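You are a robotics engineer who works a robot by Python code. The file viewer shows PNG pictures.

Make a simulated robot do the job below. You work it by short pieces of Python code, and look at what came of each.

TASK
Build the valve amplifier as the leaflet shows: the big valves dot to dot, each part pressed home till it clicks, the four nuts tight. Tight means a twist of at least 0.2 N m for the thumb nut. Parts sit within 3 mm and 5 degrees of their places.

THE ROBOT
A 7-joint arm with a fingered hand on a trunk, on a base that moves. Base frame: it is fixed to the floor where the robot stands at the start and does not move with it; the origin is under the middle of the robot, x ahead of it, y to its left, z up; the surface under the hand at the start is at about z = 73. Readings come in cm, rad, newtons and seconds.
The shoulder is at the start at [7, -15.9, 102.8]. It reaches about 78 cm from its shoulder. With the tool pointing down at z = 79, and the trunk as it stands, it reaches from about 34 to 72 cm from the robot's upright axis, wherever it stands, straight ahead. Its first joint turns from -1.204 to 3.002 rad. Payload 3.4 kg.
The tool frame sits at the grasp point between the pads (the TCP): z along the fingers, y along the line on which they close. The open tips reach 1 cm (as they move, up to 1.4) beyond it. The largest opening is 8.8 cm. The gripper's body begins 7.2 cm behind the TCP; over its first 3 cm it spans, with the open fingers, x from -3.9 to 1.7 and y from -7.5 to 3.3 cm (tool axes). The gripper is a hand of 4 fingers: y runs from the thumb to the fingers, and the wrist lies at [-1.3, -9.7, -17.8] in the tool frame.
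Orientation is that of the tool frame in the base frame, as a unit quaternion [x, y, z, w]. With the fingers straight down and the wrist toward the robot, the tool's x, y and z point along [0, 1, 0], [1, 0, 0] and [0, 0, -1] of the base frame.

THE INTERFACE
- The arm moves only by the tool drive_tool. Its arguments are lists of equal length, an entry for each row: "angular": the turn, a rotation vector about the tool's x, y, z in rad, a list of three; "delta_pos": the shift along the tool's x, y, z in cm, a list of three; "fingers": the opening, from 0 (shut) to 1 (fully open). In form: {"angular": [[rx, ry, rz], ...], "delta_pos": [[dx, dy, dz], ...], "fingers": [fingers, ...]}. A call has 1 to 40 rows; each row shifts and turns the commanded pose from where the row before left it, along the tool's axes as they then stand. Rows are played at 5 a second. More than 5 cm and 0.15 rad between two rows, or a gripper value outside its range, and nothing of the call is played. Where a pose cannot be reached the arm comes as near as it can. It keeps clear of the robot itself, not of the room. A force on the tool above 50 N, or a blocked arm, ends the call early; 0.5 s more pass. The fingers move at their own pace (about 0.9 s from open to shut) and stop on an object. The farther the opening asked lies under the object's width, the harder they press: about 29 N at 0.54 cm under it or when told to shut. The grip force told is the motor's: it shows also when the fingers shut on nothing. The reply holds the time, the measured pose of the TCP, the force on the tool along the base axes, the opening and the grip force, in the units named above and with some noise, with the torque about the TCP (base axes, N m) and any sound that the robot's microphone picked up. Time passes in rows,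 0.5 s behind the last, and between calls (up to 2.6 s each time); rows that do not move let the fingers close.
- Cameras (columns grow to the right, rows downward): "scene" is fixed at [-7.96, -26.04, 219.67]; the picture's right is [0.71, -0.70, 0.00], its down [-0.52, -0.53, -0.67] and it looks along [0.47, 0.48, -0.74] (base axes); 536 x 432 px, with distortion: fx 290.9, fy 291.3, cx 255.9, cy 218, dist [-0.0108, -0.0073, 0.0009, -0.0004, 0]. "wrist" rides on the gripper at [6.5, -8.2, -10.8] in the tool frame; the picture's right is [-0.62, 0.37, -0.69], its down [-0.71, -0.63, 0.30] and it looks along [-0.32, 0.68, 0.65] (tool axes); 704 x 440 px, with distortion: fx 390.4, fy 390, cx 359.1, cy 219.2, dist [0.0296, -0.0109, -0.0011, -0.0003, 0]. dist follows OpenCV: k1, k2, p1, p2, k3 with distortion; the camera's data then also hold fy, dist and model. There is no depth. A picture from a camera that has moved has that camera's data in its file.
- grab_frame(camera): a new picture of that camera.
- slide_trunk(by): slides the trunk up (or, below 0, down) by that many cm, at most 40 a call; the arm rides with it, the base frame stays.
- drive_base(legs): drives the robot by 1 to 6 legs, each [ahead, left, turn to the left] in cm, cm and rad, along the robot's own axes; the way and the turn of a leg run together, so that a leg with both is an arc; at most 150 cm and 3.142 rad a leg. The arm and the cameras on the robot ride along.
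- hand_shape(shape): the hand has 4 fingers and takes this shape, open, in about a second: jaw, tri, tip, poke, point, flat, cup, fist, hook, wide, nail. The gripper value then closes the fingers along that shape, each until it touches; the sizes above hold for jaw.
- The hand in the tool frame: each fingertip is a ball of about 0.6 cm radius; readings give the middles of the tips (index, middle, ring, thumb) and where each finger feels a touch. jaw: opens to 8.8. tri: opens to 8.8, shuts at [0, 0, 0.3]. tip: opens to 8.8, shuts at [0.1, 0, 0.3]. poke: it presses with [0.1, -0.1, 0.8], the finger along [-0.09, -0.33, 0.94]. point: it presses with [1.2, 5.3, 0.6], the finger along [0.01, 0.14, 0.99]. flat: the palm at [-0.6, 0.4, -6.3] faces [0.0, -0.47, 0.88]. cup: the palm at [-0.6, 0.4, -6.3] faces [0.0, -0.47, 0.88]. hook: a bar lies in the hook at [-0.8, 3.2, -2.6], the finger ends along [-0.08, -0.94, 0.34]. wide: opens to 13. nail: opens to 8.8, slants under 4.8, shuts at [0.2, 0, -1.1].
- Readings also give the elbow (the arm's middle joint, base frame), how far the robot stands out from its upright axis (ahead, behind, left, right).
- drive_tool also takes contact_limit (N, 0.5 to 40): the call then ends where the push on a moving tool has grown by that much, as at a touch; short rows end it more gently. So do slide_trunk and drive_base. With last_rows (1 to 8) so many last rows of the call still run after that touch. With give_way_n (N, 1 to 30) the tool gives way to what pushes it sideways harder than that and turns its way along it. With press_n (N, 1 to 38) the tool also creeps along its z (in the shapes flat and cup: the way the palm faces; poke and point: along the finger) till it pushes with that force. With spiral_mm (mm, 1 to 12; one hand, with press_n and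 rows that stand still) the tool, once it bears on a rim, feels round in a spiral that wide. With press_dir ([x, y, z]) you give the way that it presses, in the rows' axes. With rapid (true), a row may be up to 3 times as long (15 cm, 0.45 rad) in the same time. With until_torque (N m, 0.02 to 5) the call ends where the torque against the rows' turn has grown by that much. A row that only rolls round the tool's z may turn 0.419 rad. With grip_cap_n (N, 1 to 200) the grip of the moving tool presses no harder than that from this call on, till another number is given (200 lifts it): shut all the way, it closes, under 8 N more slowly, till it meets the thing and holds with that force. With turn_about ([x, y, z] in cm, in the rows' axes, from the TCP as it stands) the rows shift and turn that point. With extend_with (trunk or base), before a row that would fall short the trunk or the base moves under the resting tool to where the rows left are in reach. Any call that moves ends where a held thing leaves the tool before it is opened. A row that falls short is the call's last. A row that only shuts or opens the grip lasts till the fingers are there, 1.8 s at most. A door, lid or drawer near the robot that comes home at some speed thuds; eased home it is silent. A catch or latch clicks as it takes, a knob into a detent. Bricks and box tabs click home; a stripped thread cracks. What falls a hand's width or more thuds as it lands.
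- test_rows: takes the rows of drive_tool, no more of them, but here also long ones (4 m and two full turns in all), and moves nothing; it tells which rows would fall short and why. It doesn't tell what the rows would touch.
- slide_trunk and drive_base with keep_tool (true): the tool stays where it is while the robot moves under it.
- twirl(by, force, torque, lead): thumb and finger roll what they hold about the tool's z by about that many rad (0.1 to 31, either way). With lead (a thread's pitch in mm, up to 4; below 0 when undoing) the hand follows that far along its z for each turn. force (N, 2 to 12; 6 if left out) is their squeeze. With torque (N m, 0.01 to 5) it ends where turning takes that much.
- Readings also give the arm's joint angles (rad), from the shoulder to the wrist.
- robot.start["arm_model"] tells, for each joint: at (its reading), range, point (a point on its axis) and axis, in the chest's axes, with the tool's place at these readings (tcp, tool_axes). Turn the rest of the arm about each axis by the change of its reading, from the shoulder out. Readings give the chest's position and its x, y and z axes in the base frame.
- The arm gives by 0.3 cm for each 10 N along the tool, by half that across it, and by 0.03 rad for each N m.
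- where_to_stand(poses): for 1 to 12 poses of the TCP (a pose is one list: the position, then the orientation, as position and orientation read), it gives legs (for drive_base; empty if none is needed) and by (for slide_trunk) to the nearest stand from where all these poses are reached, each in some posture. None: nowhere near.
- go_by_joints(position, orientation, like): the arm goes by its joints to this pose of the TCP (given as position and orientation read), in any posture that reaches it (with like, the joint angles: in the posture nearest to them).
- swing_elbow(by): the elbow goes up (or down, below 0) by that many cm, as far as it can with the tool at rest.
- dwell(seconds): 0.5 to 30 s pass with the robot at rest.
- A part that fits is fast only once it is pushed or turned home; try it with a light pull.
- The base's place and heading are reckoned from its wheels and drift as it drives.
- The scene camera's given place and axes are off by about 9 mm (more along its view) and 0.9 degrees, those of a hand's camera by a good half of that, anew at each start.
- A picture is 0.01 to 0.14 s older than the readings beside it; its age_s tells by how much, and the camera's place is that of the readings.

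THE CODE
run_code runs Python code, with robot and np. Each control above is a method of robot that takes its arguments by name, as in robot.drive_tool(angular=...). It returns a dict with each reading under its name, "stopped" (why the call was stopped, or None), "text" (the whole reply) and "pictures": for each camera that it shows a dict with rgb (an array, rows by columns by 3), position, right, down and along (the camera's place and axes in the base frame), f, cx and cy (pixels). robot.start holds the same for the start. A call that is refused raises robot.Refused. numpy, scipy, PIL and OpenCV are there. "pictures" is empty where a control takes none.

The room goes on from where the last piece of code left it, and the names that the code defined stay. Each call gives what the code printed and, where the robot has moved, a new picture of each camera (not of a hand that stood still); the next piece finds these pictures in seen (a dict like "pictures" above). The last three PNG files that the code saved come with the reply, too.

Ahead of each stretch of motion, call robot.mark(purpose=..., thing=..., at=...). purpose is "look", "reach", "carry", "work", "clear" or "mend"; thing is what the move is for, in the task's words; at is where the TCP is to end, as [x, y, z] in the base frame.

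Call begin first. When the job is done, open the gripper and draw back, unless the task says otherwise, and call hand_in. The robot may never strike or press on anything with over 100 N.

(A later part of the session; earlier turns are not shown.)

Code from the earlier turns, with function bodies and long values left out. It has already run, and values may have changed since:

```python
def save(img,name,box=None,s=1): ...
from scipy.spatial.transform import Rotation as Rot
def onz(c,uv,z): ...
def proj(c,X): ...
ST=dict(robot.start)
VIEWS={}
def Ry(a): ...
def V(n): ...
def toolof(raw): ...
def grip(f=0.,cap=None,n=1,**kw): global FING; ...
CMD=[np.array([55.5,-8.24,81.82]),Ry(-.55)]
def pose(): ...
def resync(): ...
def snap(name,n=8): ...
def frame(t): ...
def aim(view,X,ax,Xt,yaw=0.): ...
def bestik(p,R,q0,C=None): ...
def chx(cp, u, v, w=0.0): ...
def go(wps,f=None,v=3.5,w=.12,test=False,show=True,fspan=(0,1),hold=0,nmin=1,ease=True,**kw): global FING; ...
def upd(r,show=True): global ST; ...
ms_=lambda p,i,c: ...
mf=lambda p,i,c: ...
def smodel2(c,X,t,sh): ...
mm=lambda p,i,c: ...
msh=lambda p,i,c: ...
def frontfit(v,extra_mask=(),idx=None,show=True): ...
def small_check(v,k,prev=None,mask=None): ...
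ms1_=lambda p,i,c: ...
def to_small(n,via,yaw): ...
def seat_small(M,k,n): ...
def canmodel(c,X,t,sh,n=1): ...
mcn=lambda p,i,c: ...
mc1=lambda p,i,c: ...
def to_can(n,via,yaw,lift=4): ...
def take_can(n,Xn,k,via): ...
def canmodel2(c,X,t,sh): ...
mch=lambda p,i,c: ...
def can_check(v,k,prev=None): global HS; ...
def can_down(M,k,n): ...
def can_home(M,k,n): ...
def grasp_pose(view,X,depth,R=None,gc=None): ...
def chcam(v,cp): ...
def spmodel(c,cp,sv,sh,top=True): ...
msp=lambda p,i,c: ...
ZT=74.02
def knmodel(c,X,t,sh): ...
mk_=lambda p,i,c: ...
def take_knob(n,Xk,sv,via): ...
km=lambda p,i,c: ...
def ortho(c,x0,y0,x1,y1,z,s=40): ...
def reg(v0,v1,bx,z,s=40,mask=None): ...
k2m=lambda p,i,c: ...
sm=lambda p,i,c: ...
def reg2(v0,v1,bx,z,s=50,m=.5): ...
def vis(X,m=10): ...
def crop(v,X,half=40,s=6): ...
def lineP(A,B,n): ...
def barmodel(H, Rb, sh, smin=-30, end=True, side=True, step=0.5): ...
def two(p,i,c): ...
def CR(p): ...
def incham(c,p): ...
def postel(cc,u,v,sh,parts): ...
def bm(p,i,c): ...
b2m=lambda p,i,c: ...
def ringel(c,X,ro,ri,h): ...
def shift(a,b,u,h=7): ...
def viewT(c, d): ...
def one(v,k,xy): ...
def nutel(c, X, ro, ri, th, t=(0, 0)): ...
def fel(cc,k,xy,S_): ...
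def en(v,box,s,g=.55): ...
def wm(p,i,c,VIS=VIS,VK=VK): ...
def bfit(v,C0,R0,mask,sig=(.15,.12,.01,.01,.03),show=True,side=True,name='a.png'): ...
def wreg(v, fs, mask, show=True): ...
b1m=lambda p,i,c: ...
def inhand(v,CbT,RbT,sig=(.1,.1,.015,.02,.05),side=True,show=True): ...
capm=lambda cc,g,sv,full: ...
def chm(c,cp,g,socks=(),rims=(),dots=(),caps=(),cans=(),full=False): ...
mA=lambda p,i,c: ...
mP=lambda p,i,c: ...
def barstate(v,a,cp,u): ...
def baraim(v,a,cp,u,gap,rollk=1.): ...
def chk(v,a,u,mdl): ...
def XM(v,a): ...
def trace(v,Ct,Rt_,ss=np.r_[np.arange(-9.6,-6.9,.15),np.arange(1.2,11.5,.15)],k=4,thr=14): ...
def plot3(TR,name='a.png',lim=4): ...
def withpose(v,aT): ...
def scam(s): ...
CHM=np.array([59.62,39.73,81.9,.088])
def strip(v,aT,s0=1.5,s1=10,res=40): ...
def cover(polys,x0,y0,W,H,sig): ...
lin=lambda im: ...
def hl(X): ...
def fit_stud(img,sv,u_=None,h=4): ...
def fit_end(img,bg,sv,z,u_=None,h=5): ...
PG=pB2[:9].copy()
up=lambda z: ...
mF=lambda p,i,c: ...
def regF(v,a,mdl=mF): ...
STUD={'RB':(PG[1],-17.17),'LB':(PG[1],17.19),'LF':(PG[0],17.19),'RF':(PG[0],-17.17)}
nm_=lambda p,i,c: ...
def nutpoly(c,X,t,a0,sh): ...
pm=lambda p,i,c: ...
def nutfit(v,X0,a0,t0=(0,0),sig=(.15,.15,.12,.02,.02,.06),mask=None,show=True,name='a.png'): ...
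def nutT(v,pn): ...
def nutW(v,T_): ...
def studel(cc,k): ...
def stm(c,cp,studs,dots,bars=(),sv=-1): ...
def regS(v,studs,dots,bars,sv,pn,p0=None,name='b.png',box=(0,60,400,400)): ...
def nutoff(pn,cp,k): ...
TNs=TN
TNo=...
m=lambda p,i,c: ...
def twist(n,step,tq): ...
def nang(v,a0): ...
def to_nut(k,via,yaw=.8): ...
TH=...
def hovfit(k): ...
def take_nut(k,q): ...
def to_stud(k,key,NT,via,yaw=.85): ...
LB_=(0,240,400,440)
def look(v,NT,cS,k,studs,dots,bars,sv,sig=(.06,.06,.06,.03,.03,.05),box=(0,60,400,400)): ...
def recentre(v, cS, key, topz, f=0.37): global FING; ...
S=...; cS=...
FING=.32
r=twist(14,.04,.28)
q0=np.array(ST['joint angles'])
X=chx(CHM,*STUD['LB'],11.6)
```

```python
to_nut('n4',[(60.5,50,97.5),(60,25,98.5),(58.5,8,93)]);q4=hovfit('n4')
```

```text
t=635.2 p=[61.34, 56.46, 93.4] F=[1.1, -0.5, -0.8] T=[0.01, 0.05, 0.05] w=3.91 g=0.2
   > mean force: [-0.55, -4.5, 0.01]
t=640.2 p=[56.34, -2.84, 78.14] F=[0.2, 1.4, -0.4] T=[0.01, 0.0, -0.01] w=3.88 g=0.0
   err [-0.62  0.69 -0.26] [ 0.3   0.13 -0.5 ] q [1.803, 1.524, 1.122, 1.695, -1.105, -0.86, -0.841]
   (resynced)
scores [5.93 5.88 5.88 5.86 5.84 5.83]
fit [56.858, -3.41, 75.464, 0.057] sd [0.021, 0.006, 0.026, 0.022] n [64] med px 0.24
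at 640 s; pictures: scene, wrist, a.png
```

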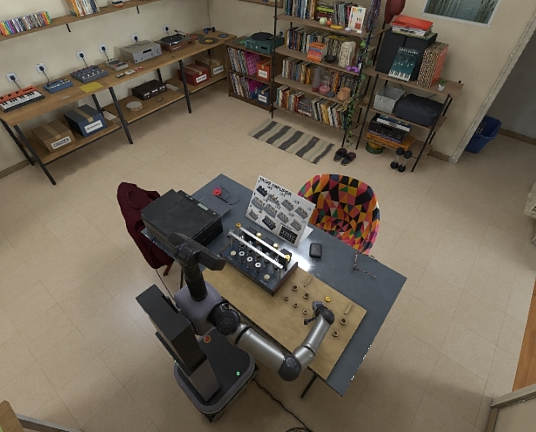

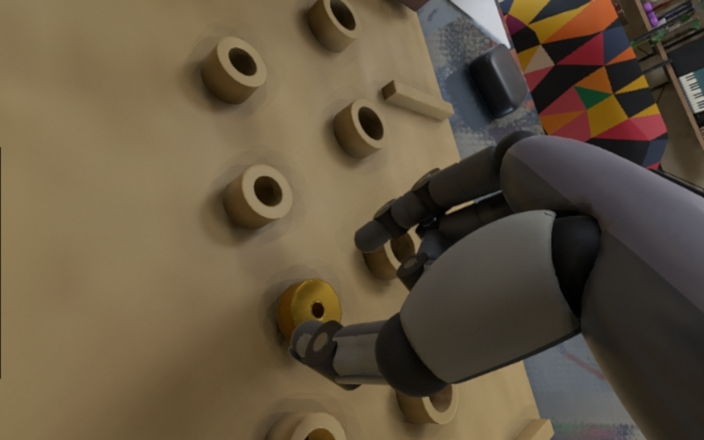

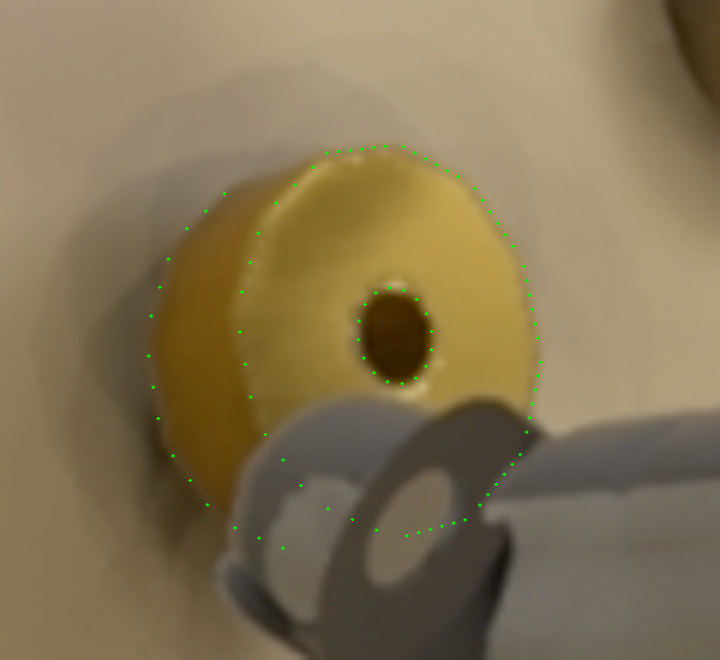

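```python
def take_nut(k,q):
    v='H'+k;c=V(v);zt=(q[2]+ZT+1.44)/2;X=onz(c,proj(c,q[:3]),zt)
    yn=q[3]+np.round((.8-q[3])/(np.pi/6))*np.pi/6
    pt,Rt=grasp_pose(v,X,.3,R=Ry(yn),gc=np.array([.04,.03]));print(pt,yn)
    go([(pt+[0,0,1.4],Rt),(pt,Rt)],v=.9,w=.07,hold=1);snap('o'+k)
    pn=nutfit('o'+k,X,q[3],sig=(.15,.15,.1,.003,.003,.03),mask=TH,show=False);T_=nutT('o'+k,pn)[0]
    d=T_-[.03,.03,-.25]
    if abs(d[0])>.11 or abs(d[1])>.3 or abs(d[2])>.15:
        d*=.9;p,R=pose();r=robot.drive_tool(angular=[[0,0,0]],delta_pos=[d.tolist()],fingers=[FING]);upd(r,False);CMD[0]=p+R@d;print('   trimmed',d)
    r=grip(0,6)
    if r['grasp_force']<3: r=grip(0,6)
    snap('g'+k);tp,tR=toolof(VIEWS['g'+k]);pn=nutfit('g'+k,tp+tR@[.06,.04,-.28],q[3],sig=(.1,.1,.12,.03,.03,.05),mask=TNs);return nutT('g'+k,pn)
TN=TNs;NT=take_nut('n4',q4)
```

```text
[56.74 -3.42 75.32] 0.5809953149997248
t=641.8 p=[56.97, -3.44, 75.31] F=[-1.0, -0.4, 0.3] T=[0.01, 0.0, 0.02] w=3.88 g=0.0
   err [ 0.23 -0.02 -0.01] [ 0.09 -0.31  0.51] q [1.77, 1.532, 1.066, 1.733, -1.255, -0.686, -0.59]
scores [6.53 6.53 6.53 6.53 6.53 6.53]
fit [56.907, -3.508, 75.632, -0.001, 0.0, 0.072] sd [0.021, 0.004, 0.021, 0.002, 0.002, 0.013] n [77] med px 0.2
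nut top in tool [-0.07 -0.02 -0.21] axis [0.003, 0.006, -1.0]
t=643.5 p=[56.95, -3.44, 75.27] F=[-0.2, 0.1, -0.1] T=[0.0, 0.0, 0.02] w=2.21 g=6.0
   > mean force: [-0.07, -0.1, -0.03]
   > touch: [[-0.03, 1.28, 0.29], -, -, [0.06, -1.5, 0.24]]
   tips [[-0.02, 1.55, 0.21], [-0.66, -0.34, -4.46], [-2.1, -0.65, -5.15], [-0.03, -1.8, 0.24]]
scores [6.37 6.37 6.37 6.37 6.37 6.37]
fit [56.947, -3.529, 75.624, 0.004, 0.007, 0.064] sd [0.032, 0.005, 0.033, 0.006, 0.01, 0.019] n [55] med px 0.24
nut top in tool [-0.12  0.01 -0.23] axis [0.006, 0.014, -1.0]
at 644 s; pictures: scene, wrist, a.png
```

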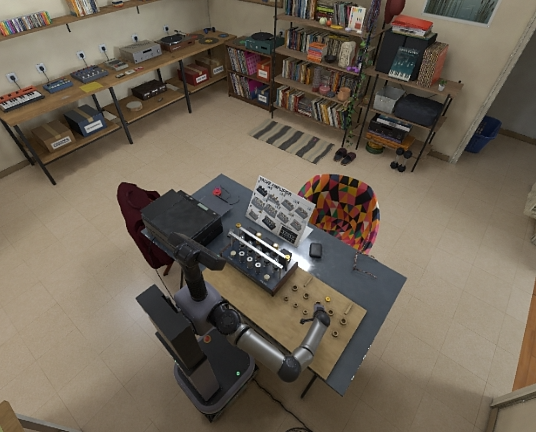

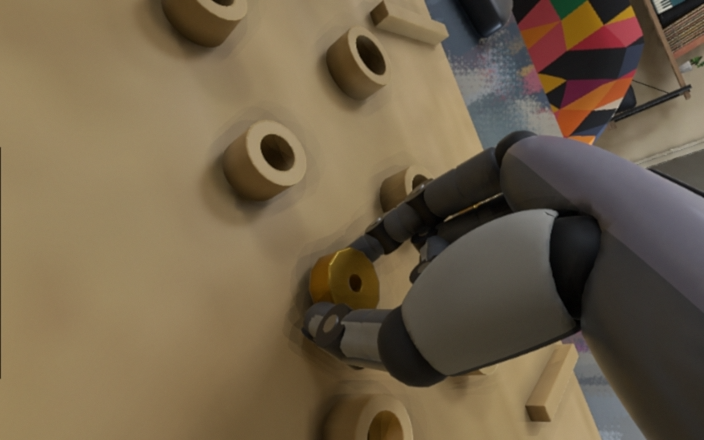

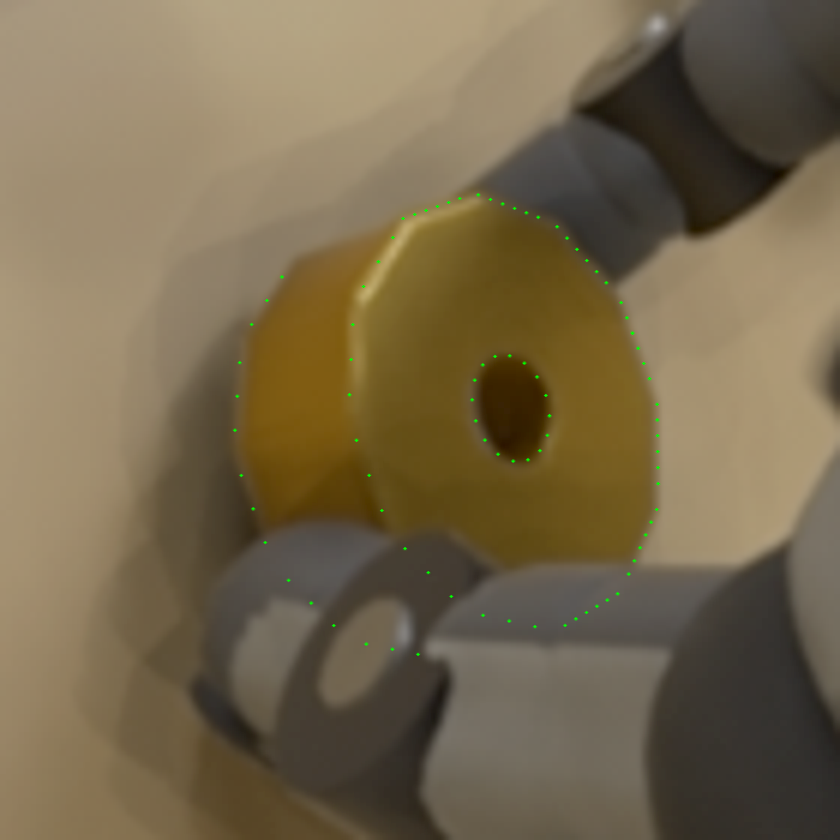

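```python
pn=to_stud('n4','RF',NT,[(57,-1.5,86),(57.5,11,96.5)],yaw=.85)
RFB=(0,60,400,400)
cS=regS('Pn4',['RF'],[3,4,5],PG[:2],-1,pn,box=RFB);Xb,ax,S=nutoff(pn,cS,'RF')
```

```text
t=647.7 p=[57.86, 22.4, 97.2] F=[-0.7, -0.1, -1.0] T=[0.01, 0.0, 0.01] w=2.21 g=6.1
   > touch: [[0.07, 1.19, 0.28], -, -, [0.14, -1.3, 0.22]]
   err [ 0.02 -0.02 -0.08] [ 0.07 -0.15  0.08] q [2.061, 1.019, 1.393, 1.953, -1.307, -1.056, 0.099]
scores [6.75 6.69 6.69 6.69 6.68 6.68]
fit [57.857, 22.274, 97.381, 0.03, -0.016, 0.315] sd [0.019, 0.0, 0.021, 0.005, 0.009, 0.02] n [56] med px 0.26
nut top in tool [-0.11 -0.02 -0.3 ] axis [-0.032, 0.01, -0.999]
scores [7.61 7.61 7.61 7.61 7.61]
fit [59.54, 39.644, 81.939, 0.089, -0.0, 0.0, -0.046, 0.01, -0.012, -0.038, -0.0, -0.009] sd [0.013, 0.012, 0.024, 0.001, 0.001, 0.001, 0.011, 0.011, 0.017, 0.022, 0.04, 0.023] n [124] med px 0.12
nut bottom - stud top [-0.067, 0.037, 2.388] tilt [0.03, -0.016]
at 648 s; pictures: scene, wrist, a.png, b.png
```

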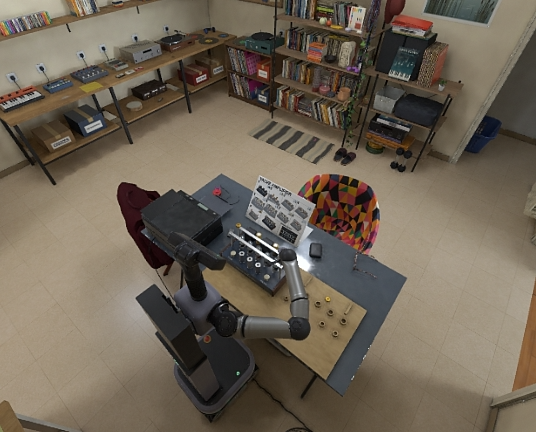

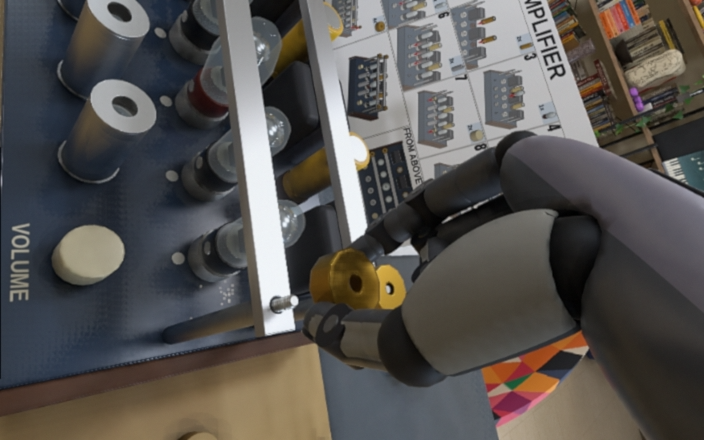

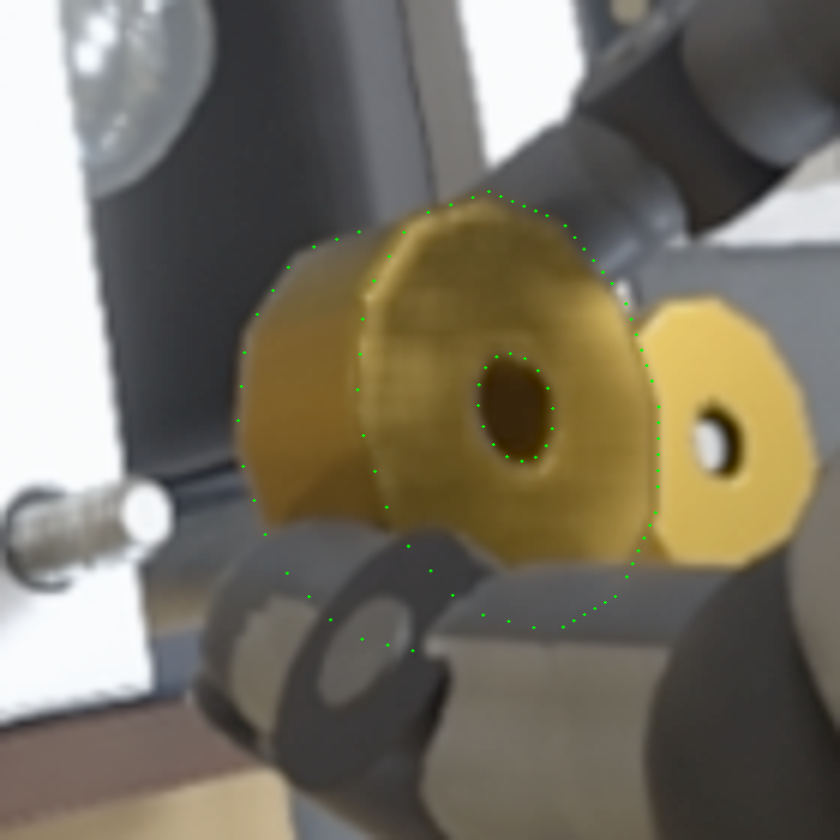

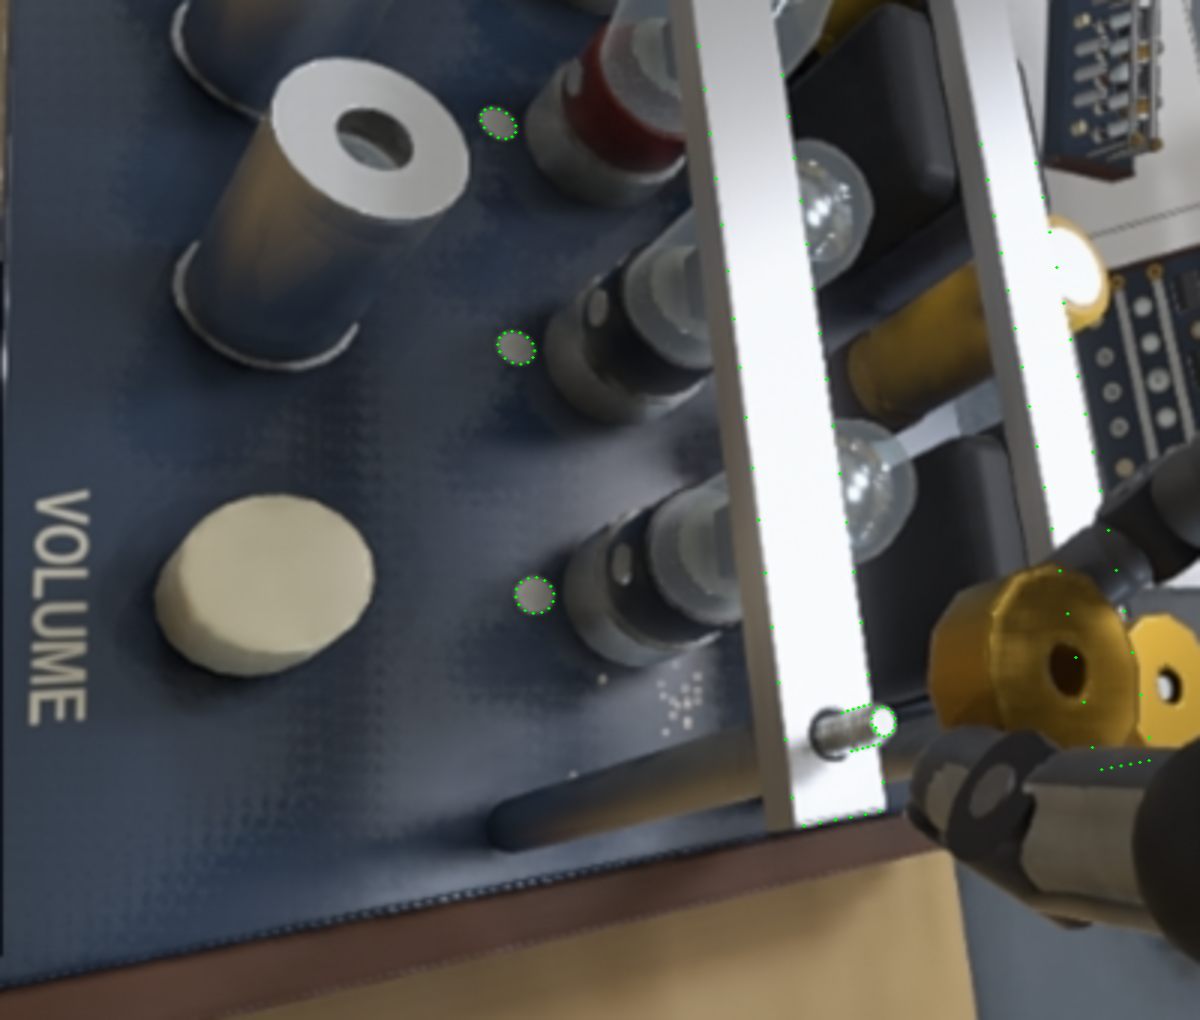

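```python
NT=nutT('Pn4',pn);pt,Rt=aim('Pn4',Xb,frame(pn[3:5]*.6)[:,2],S+[.11,0,.3])
go([(pt+[0,0,.6],Rt),(pt,Rt)],v=.7,w=.02,hold=1);snap('Qn4')
pn,cS,Xb,ax,S=look('Qn4',NT,cS,'RF',[],[3,4,5],PG[:2],-1)
```

```text
t=649.3 p=[57.9, 22.38, 95.21] F=[0.3, 0.7, -0.4] T=[-0.01, -0.01, 0.01] w=2.21 g=5.6
   > touch: [[0.02, 1.21, 0.28], -, -, [0.15, -1.31, 0.18]]
   err [-0.1  -0.01  0.02] [-0.15  0.18  0.18] q [2.042, 1.031, 1.36, 1.984, -1.358, -1.014, 0.106]
scores [7.06 7.06 7.05 7.05 7.05 7.05]
fit [58.082, 22.184, 95.57, 0.021, 0.001, 0.317] sd [0.022, 0.008, 0.023, 0.005, 0.008, 0.019] n [56] med px 0.22
nut top in tool [-0.11 -0.03 -0.31] axis [-0.033, 0.018, -0.999]
scores [7.54 7.54 7.54 7.54 7.54]
fit [59.731, 39.69, 82.041, 0.087, 0.0, -0.0, -0.053, 0.001, -0.019, -0.056, -0.0, -0.007] sd [0.014, 0.015, 0.027, 0.001, 0.001, 0.001, 0.019, 0.02, 0.018, 0.026, 0.04, 0.023] n [90] med px 0.11
nut bottom - stud top [0.013, -0.121, 0.483] tilt [0.021, 0.001]
at 649 s; pictures: scene, wrist, a.png, b.png
```

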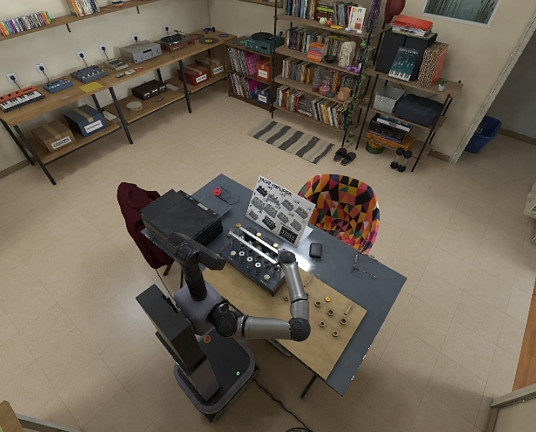

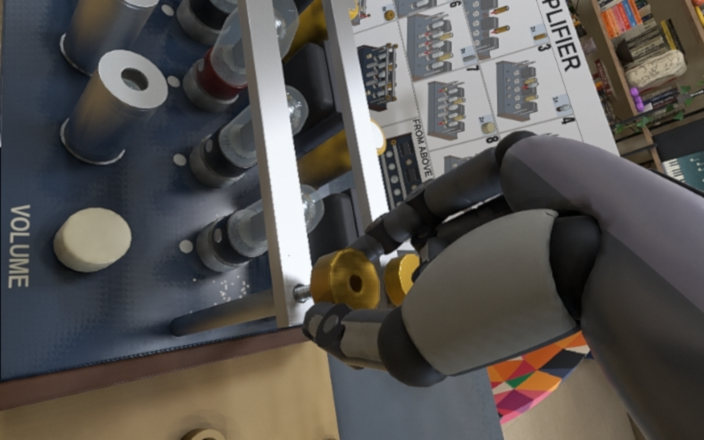

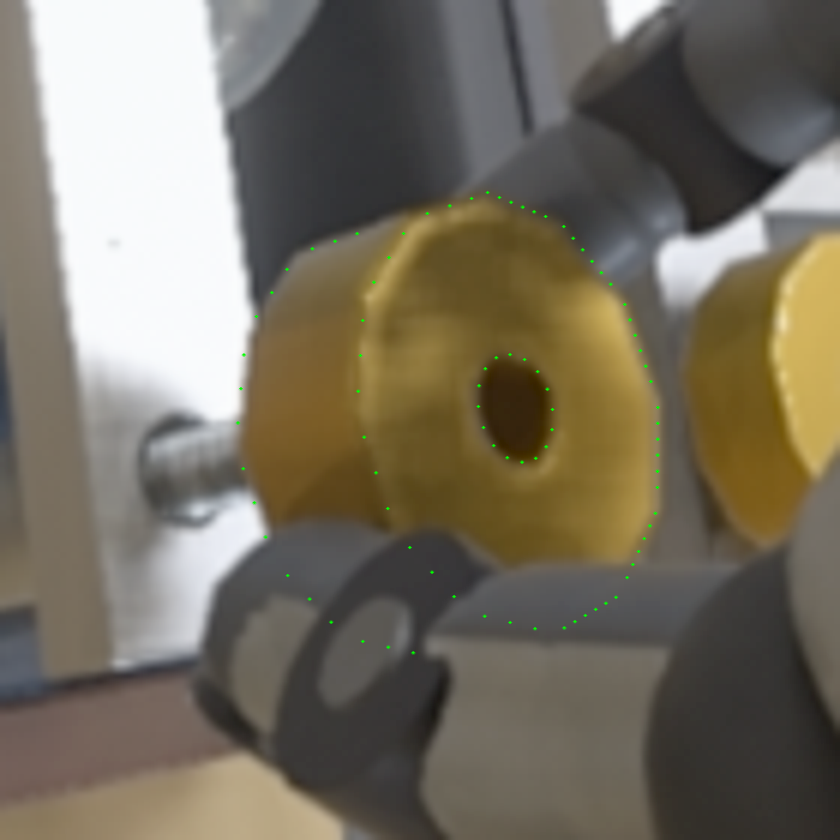

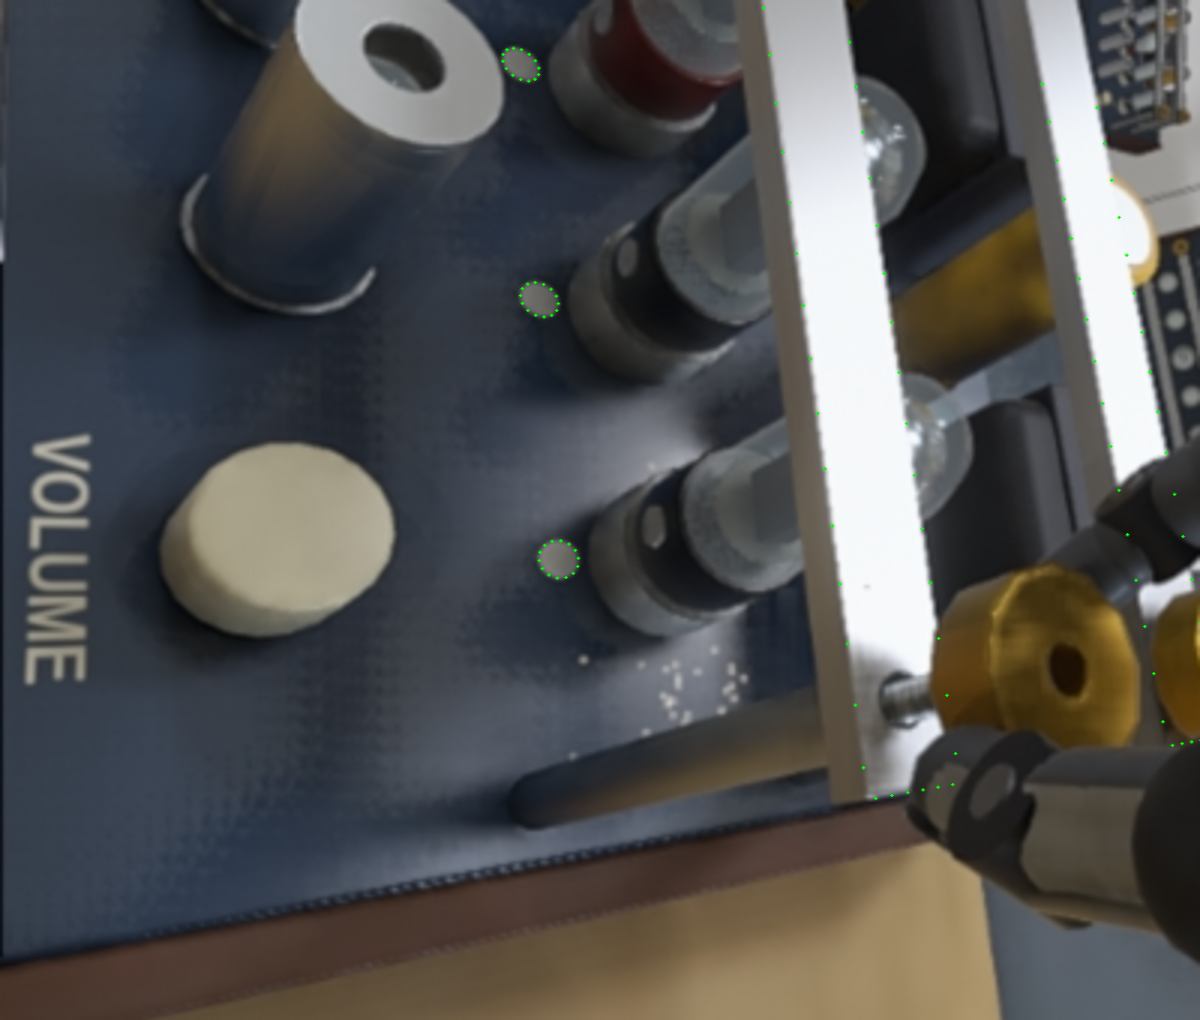

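```python
robot.mark(purpose='work',thing='thumb nut',at=(S+[0,0,.1]).tolist())
p,R=pose();d=np.array([.08,.13,0])
go([(p+d+[0,0,-.2],R),(p+d+[0,0,-1.6],R)],v=.15,ease=False,contact_limit=2.4);snap('Rn4')
NT=nutT('Qn4',pn);pn,cS,Xb,ax,S=look('Rn4',NT,cS,'RF',[],[3,4,5],PG[:2],-1)
```

```text
t=651.5 p=[58.07, 22.17, 94.69] F=[0.3, 1.3, 0.0] T=[0.0, -0.02, 0.02] w=2.27 g=5.9
   > touch: [[0.02, 1.22, 0.27], -, -, [0.17, -1.32, 0.19]]
   > stopped in row 9: the force on the tool changed by as much as was asked
   err [-0.01 -0.35  1.1 ] [-0.15  0.18  0.18] q [2.035, 1.033, 1.349, 1.984, -1.367, -0.998, 0.105]
   (resynced)
scores [6.51 6.47 6.47 6.47 6.47 6.47]
fit [58.256, 22.172, 94.96, 0.042, -0.024, 0.301] sd [0.024, 0.009, 0.024, 0.006, 0.008, 0.021] n [55] med px 0.34
nut top in tool [-0.15  0.01 -0.32] axis [-0.066, 0.012, -0.998]
scores [7.42 7.42 7.42 7.42 7.42]
fit [59.679, 39.69, 81.984, 0.088, -0.0, -0.0, -0.046, -0.002, -0.024, -0.07, -0.0, -0.004] sd [0.014, 0.015, 0.026, 0.001, 0.001, 0.001, 0.019, 0.022, 0.018, 0.026, 0.04, 0.024] n [89] med px 0.12
nut bottom - stud top [0.194, -0.1, -0.076] tilt [0.042, -0.024]
at 652 s; pictures: scene, wrist, a.png, b.png
```

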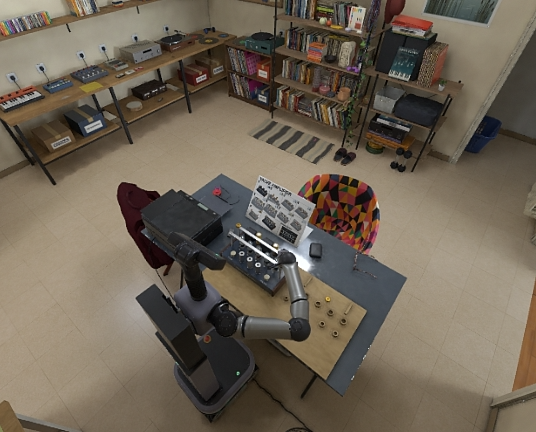

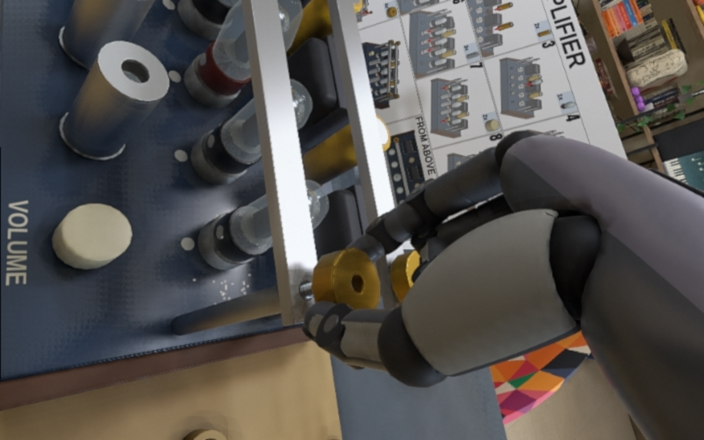

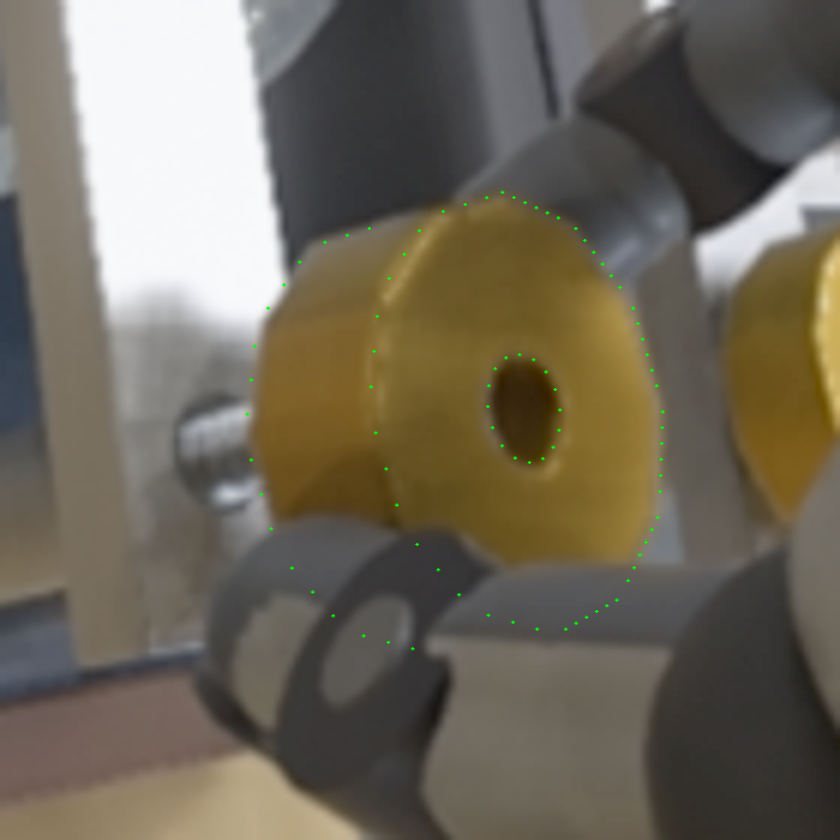

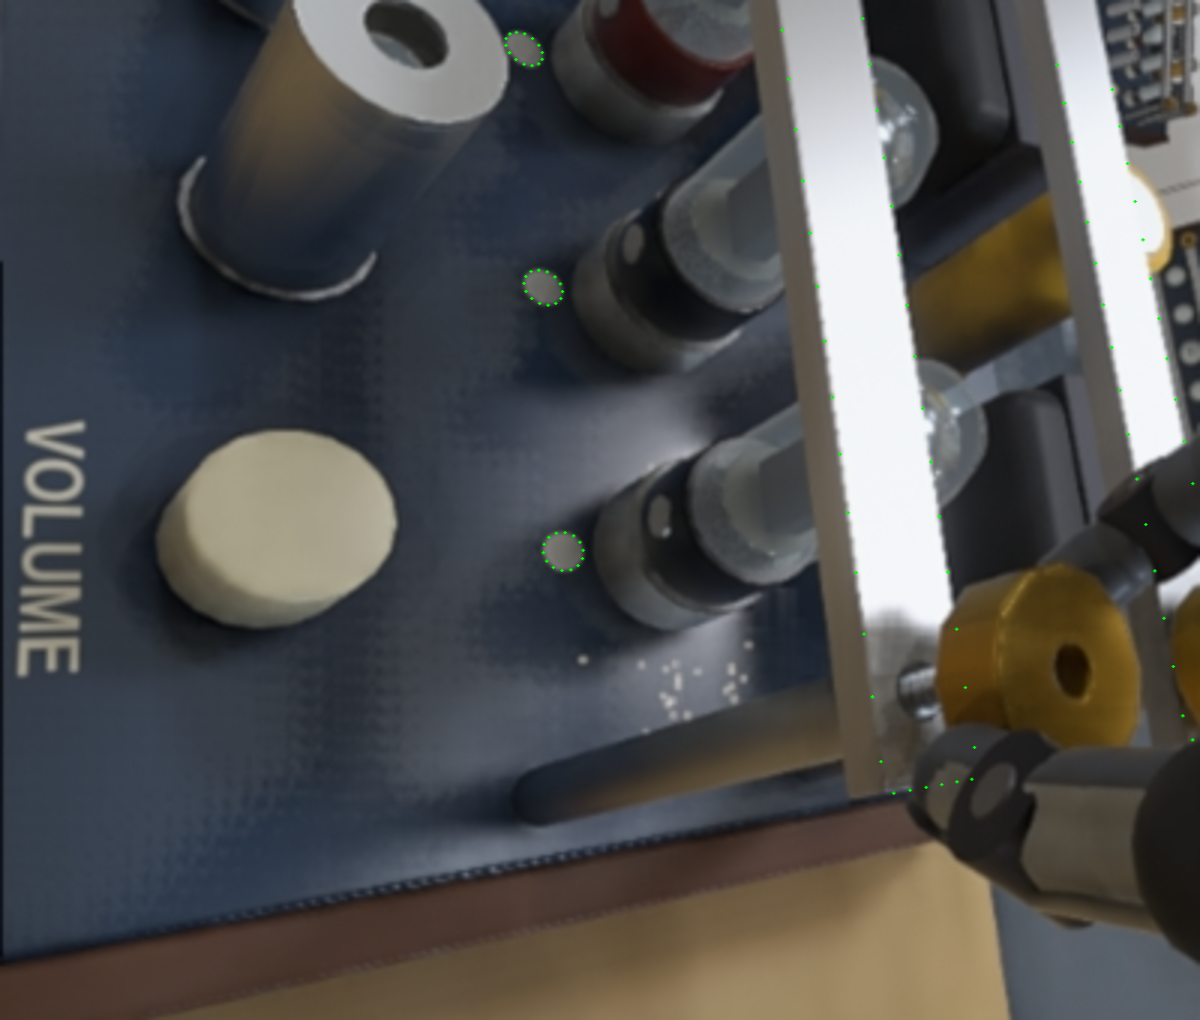

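```python
p,R=pose();d=np.array([-.1,.15,0]);dn=(R.T@[0,0,-1.]).tolist()
r=robot.drive_tool(angular=[[0,0,0]]*10,delta_pos=[(R.T@d/3).tolist()]*3+[[0,0,0]]*7,fingers=[0]*10,press_n=2.2,press_dir=dn);upd(r);resync();snap('Sn4')
NT=nutT('Rn4',pn);pn,cS,Xb,ax,S=look('Sn4',NT,cS,'RF',[],[3,4,5],PG[:2],-1)
```

```text
t=653.8 p=[57.97, 22.48, 94.21] F=[1.3, 0.6, -0.1] T=[0.04, 0.0, -0.01] w=2.05 g=5.5
   > mean force: [-0.18, -0.16, 0.17]
   > touch: [[-0.01, 1.16, 0.35], -, -, [-0.01, -1.37, 0.23]]
scores [6.5  6.48 6.48 6.48 6.48 6.47]
fit [57.994, 22.29, 94.534, 0.023, 0.0, 0.31] sd [0.023, 0.008, 0.024, 0.006, 0.009, 0.021] n [55] med px 0.27
nut top in tool [-0.18 -0.04 -0.26] axis [-0.036, 0.018, -0.999]
scores [7.43 7.43 7.43 7.43 7.43]
fit [59.543, 39.688, 81.973, 0.088, 0.0, -0.0, -0.059, -0.002, -0.024, -0.078, -0.0, -0.001] sd [0.015, 0.016, 0.027, 0.001, 0.001, 0.001, 0.02, 0.04, 0.018, 0.027, 0.04, 0.024] n [86] med px 0.12
nut bottom - stud top [0.099, -0.013, -0.489] tilt [0.023, 0.0]
at 654 s; pictures: scene, wrist, a.png, b.png
```

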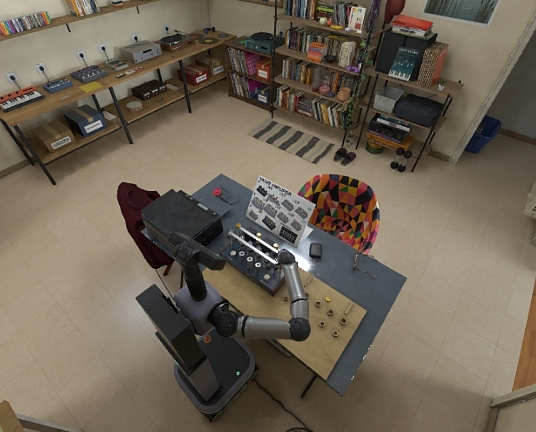

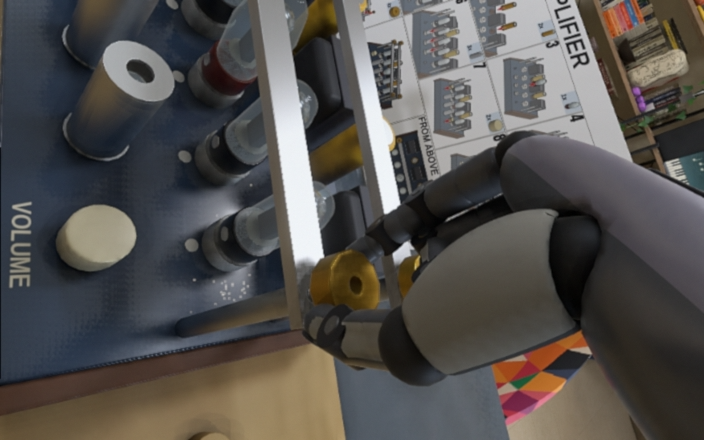

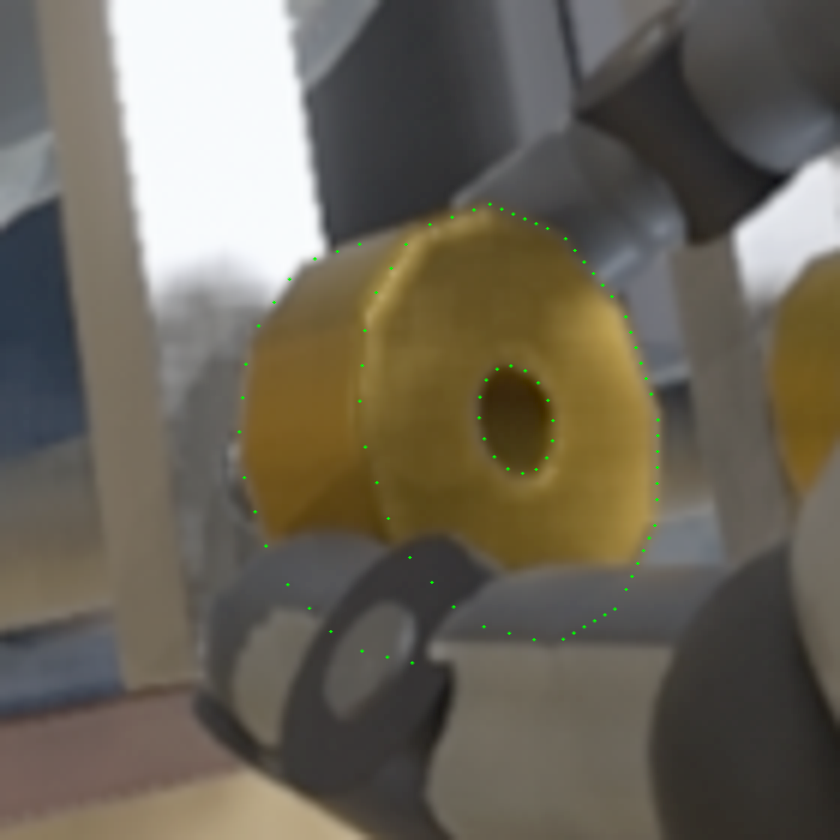

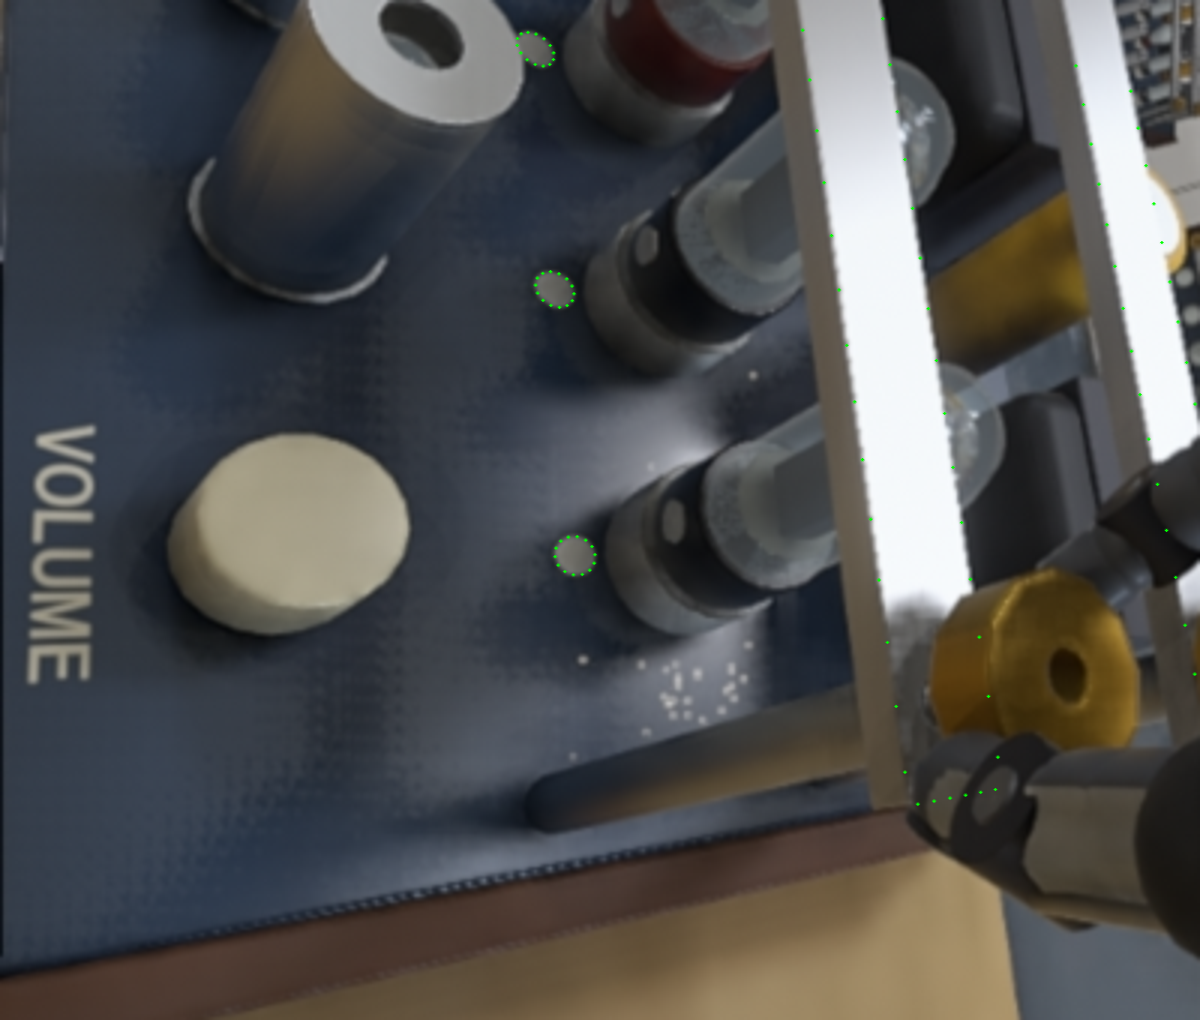

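```python
p,R=pose();go([(p+[0,0,-.6],R)],v=.12,ease=False,contact_limit=2.4);snap('Tn4')
NT=nutT('Sn4',pn);pn,cS,Xb,ax,S=look('Tn4',NT,cS,'RF',[],[3,4,5],PG[:2],-1)
if (Xb-S)[2]<-.75:
    recentre('Tn4',cS,'RF',S[2]-.79+1.42-.3)
    r=robot.twirl(by=24,force=6,lead=1.0);upd(r);resync();snap('Wn4');print(r['text'].split('\n')[-3:])
    TN=TNo;pn,cS,Xb,ax,S=look('Wn4',(np.array([.1,0,-.3]),np.array([0,0,-1.]),0),cS,'RF',[],[3,4,5],PG[:2],-1,sig=(.1,.1,.1,.01,.01,.3))
```

```text
t=655.2 p=[57.95, 22.49, 93.92] F=[-0.3, 1.0, -1.4] T=[0.01, -0.01, 0.01] w=2.06 g=6.5
   > touch: [[0.02, 1.16, 0.29], -, -, [0.11, -1.46, 0.2]]
   > stopped in row 5: the force on the tool changed by as much as was asked
   err [-0.02  0.01  0.31] [-0. -0. -0.] q [2.03, 1.035, 1.335, 2.0, -1.384, -0.981, 0.117]
   (resynced)
scores [6.24 6.24 6.24 6.24 6.24 6.24]
fit [57.999, 22.255, 94.109, 0.004, -0.002, 0.293] sd [0.023, 0.008, 0.024, 0.005, 0.01, 0.019] n [55] med px 0.21
nut top in tool [-0.15 -0.03 -0.24] axis [-0.022, 0.004, -1.0]
scores [7.39 7.39 7.39 7.39 7.39]
fit [59.596, 39.643, 81.953, 0.088, 0.0, -0.0, -0.058, -0.002, -0.035, -0.094, -0.0, -0.0] sd [0.015, 0.016, 0.026, 0.001, 0.001, 0.001, 0.02, 0.04, 0.019, 0.027, 0.04, 0.024] n [83] med px 0.12
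nut bottom - stud top [0.077, 0.001, -0.895] tilt [0.004, -0.002]
   shift [ 0.08 -0.19  0.05] turn [0.01 0.01 0.  ]
t=656.5 p=[58.06, 22.18, 94.09] F=[0.6, 0.0, -0.2] T=[0.03, 0.0, 0.01] w=3.12 g=0.1
   err [ 0.03 -0.12  0.12] [ 0.1  -0.48 -0.  ] q [2.026, 1.037, 1.337, 1.986, -1.367, -0.983, 0.101]
t=718.0 p=[58.07, 22.31, 93.74] F=[0.3, 0.0, 0.9] T=[-0.04, 0.02, 0.04] w=2.91 g=0.0
   > mean force: [0.23, 0.35, 0.04]
   > fingers rolled: 19.879
   > strokes: 30
['chest axes: [[1.0, 0.0062, -0.0005], [-0.0062, 1.0, 0.0013], [0.0005, -0.0013, 1.0]]', 'fingers rolled: 19.879', 'strokes: 30']
scores [5.54 5.53 5.52 5.5  5.48 5.4 ]
fit [57.903, 22.253, 93.742, -0.001, -0.003, 0.472] sd [0.025, 0.008, 0.026, 0.005, 0.005, 0.02] n [76] med px 0.29
nut top in tool [ 0.1  -0.02 -0.07] axis [-0.008, 0.001, -1.0]
scores [7.48 7.48 7.48 7.48 7.48]
fit [59.571, 39.657, 81.963, 0.087, 0.001, -0.0, -0.063, -0.002, -0.031, -0.098, -0.0, 0.007] sd [0.014, 0.016, 0.026, 0.001, 0.001, 0.001, 0.02, 0.04, 0.019, 0.027, 0.04, 0.024] n [83] med px 0.11
nut bottom - stud top [0.041, -0.01, -1.263] tilt [-0.001, -0.003]
at 718 s; pictures: scene, wrist, a.png, b.png
```

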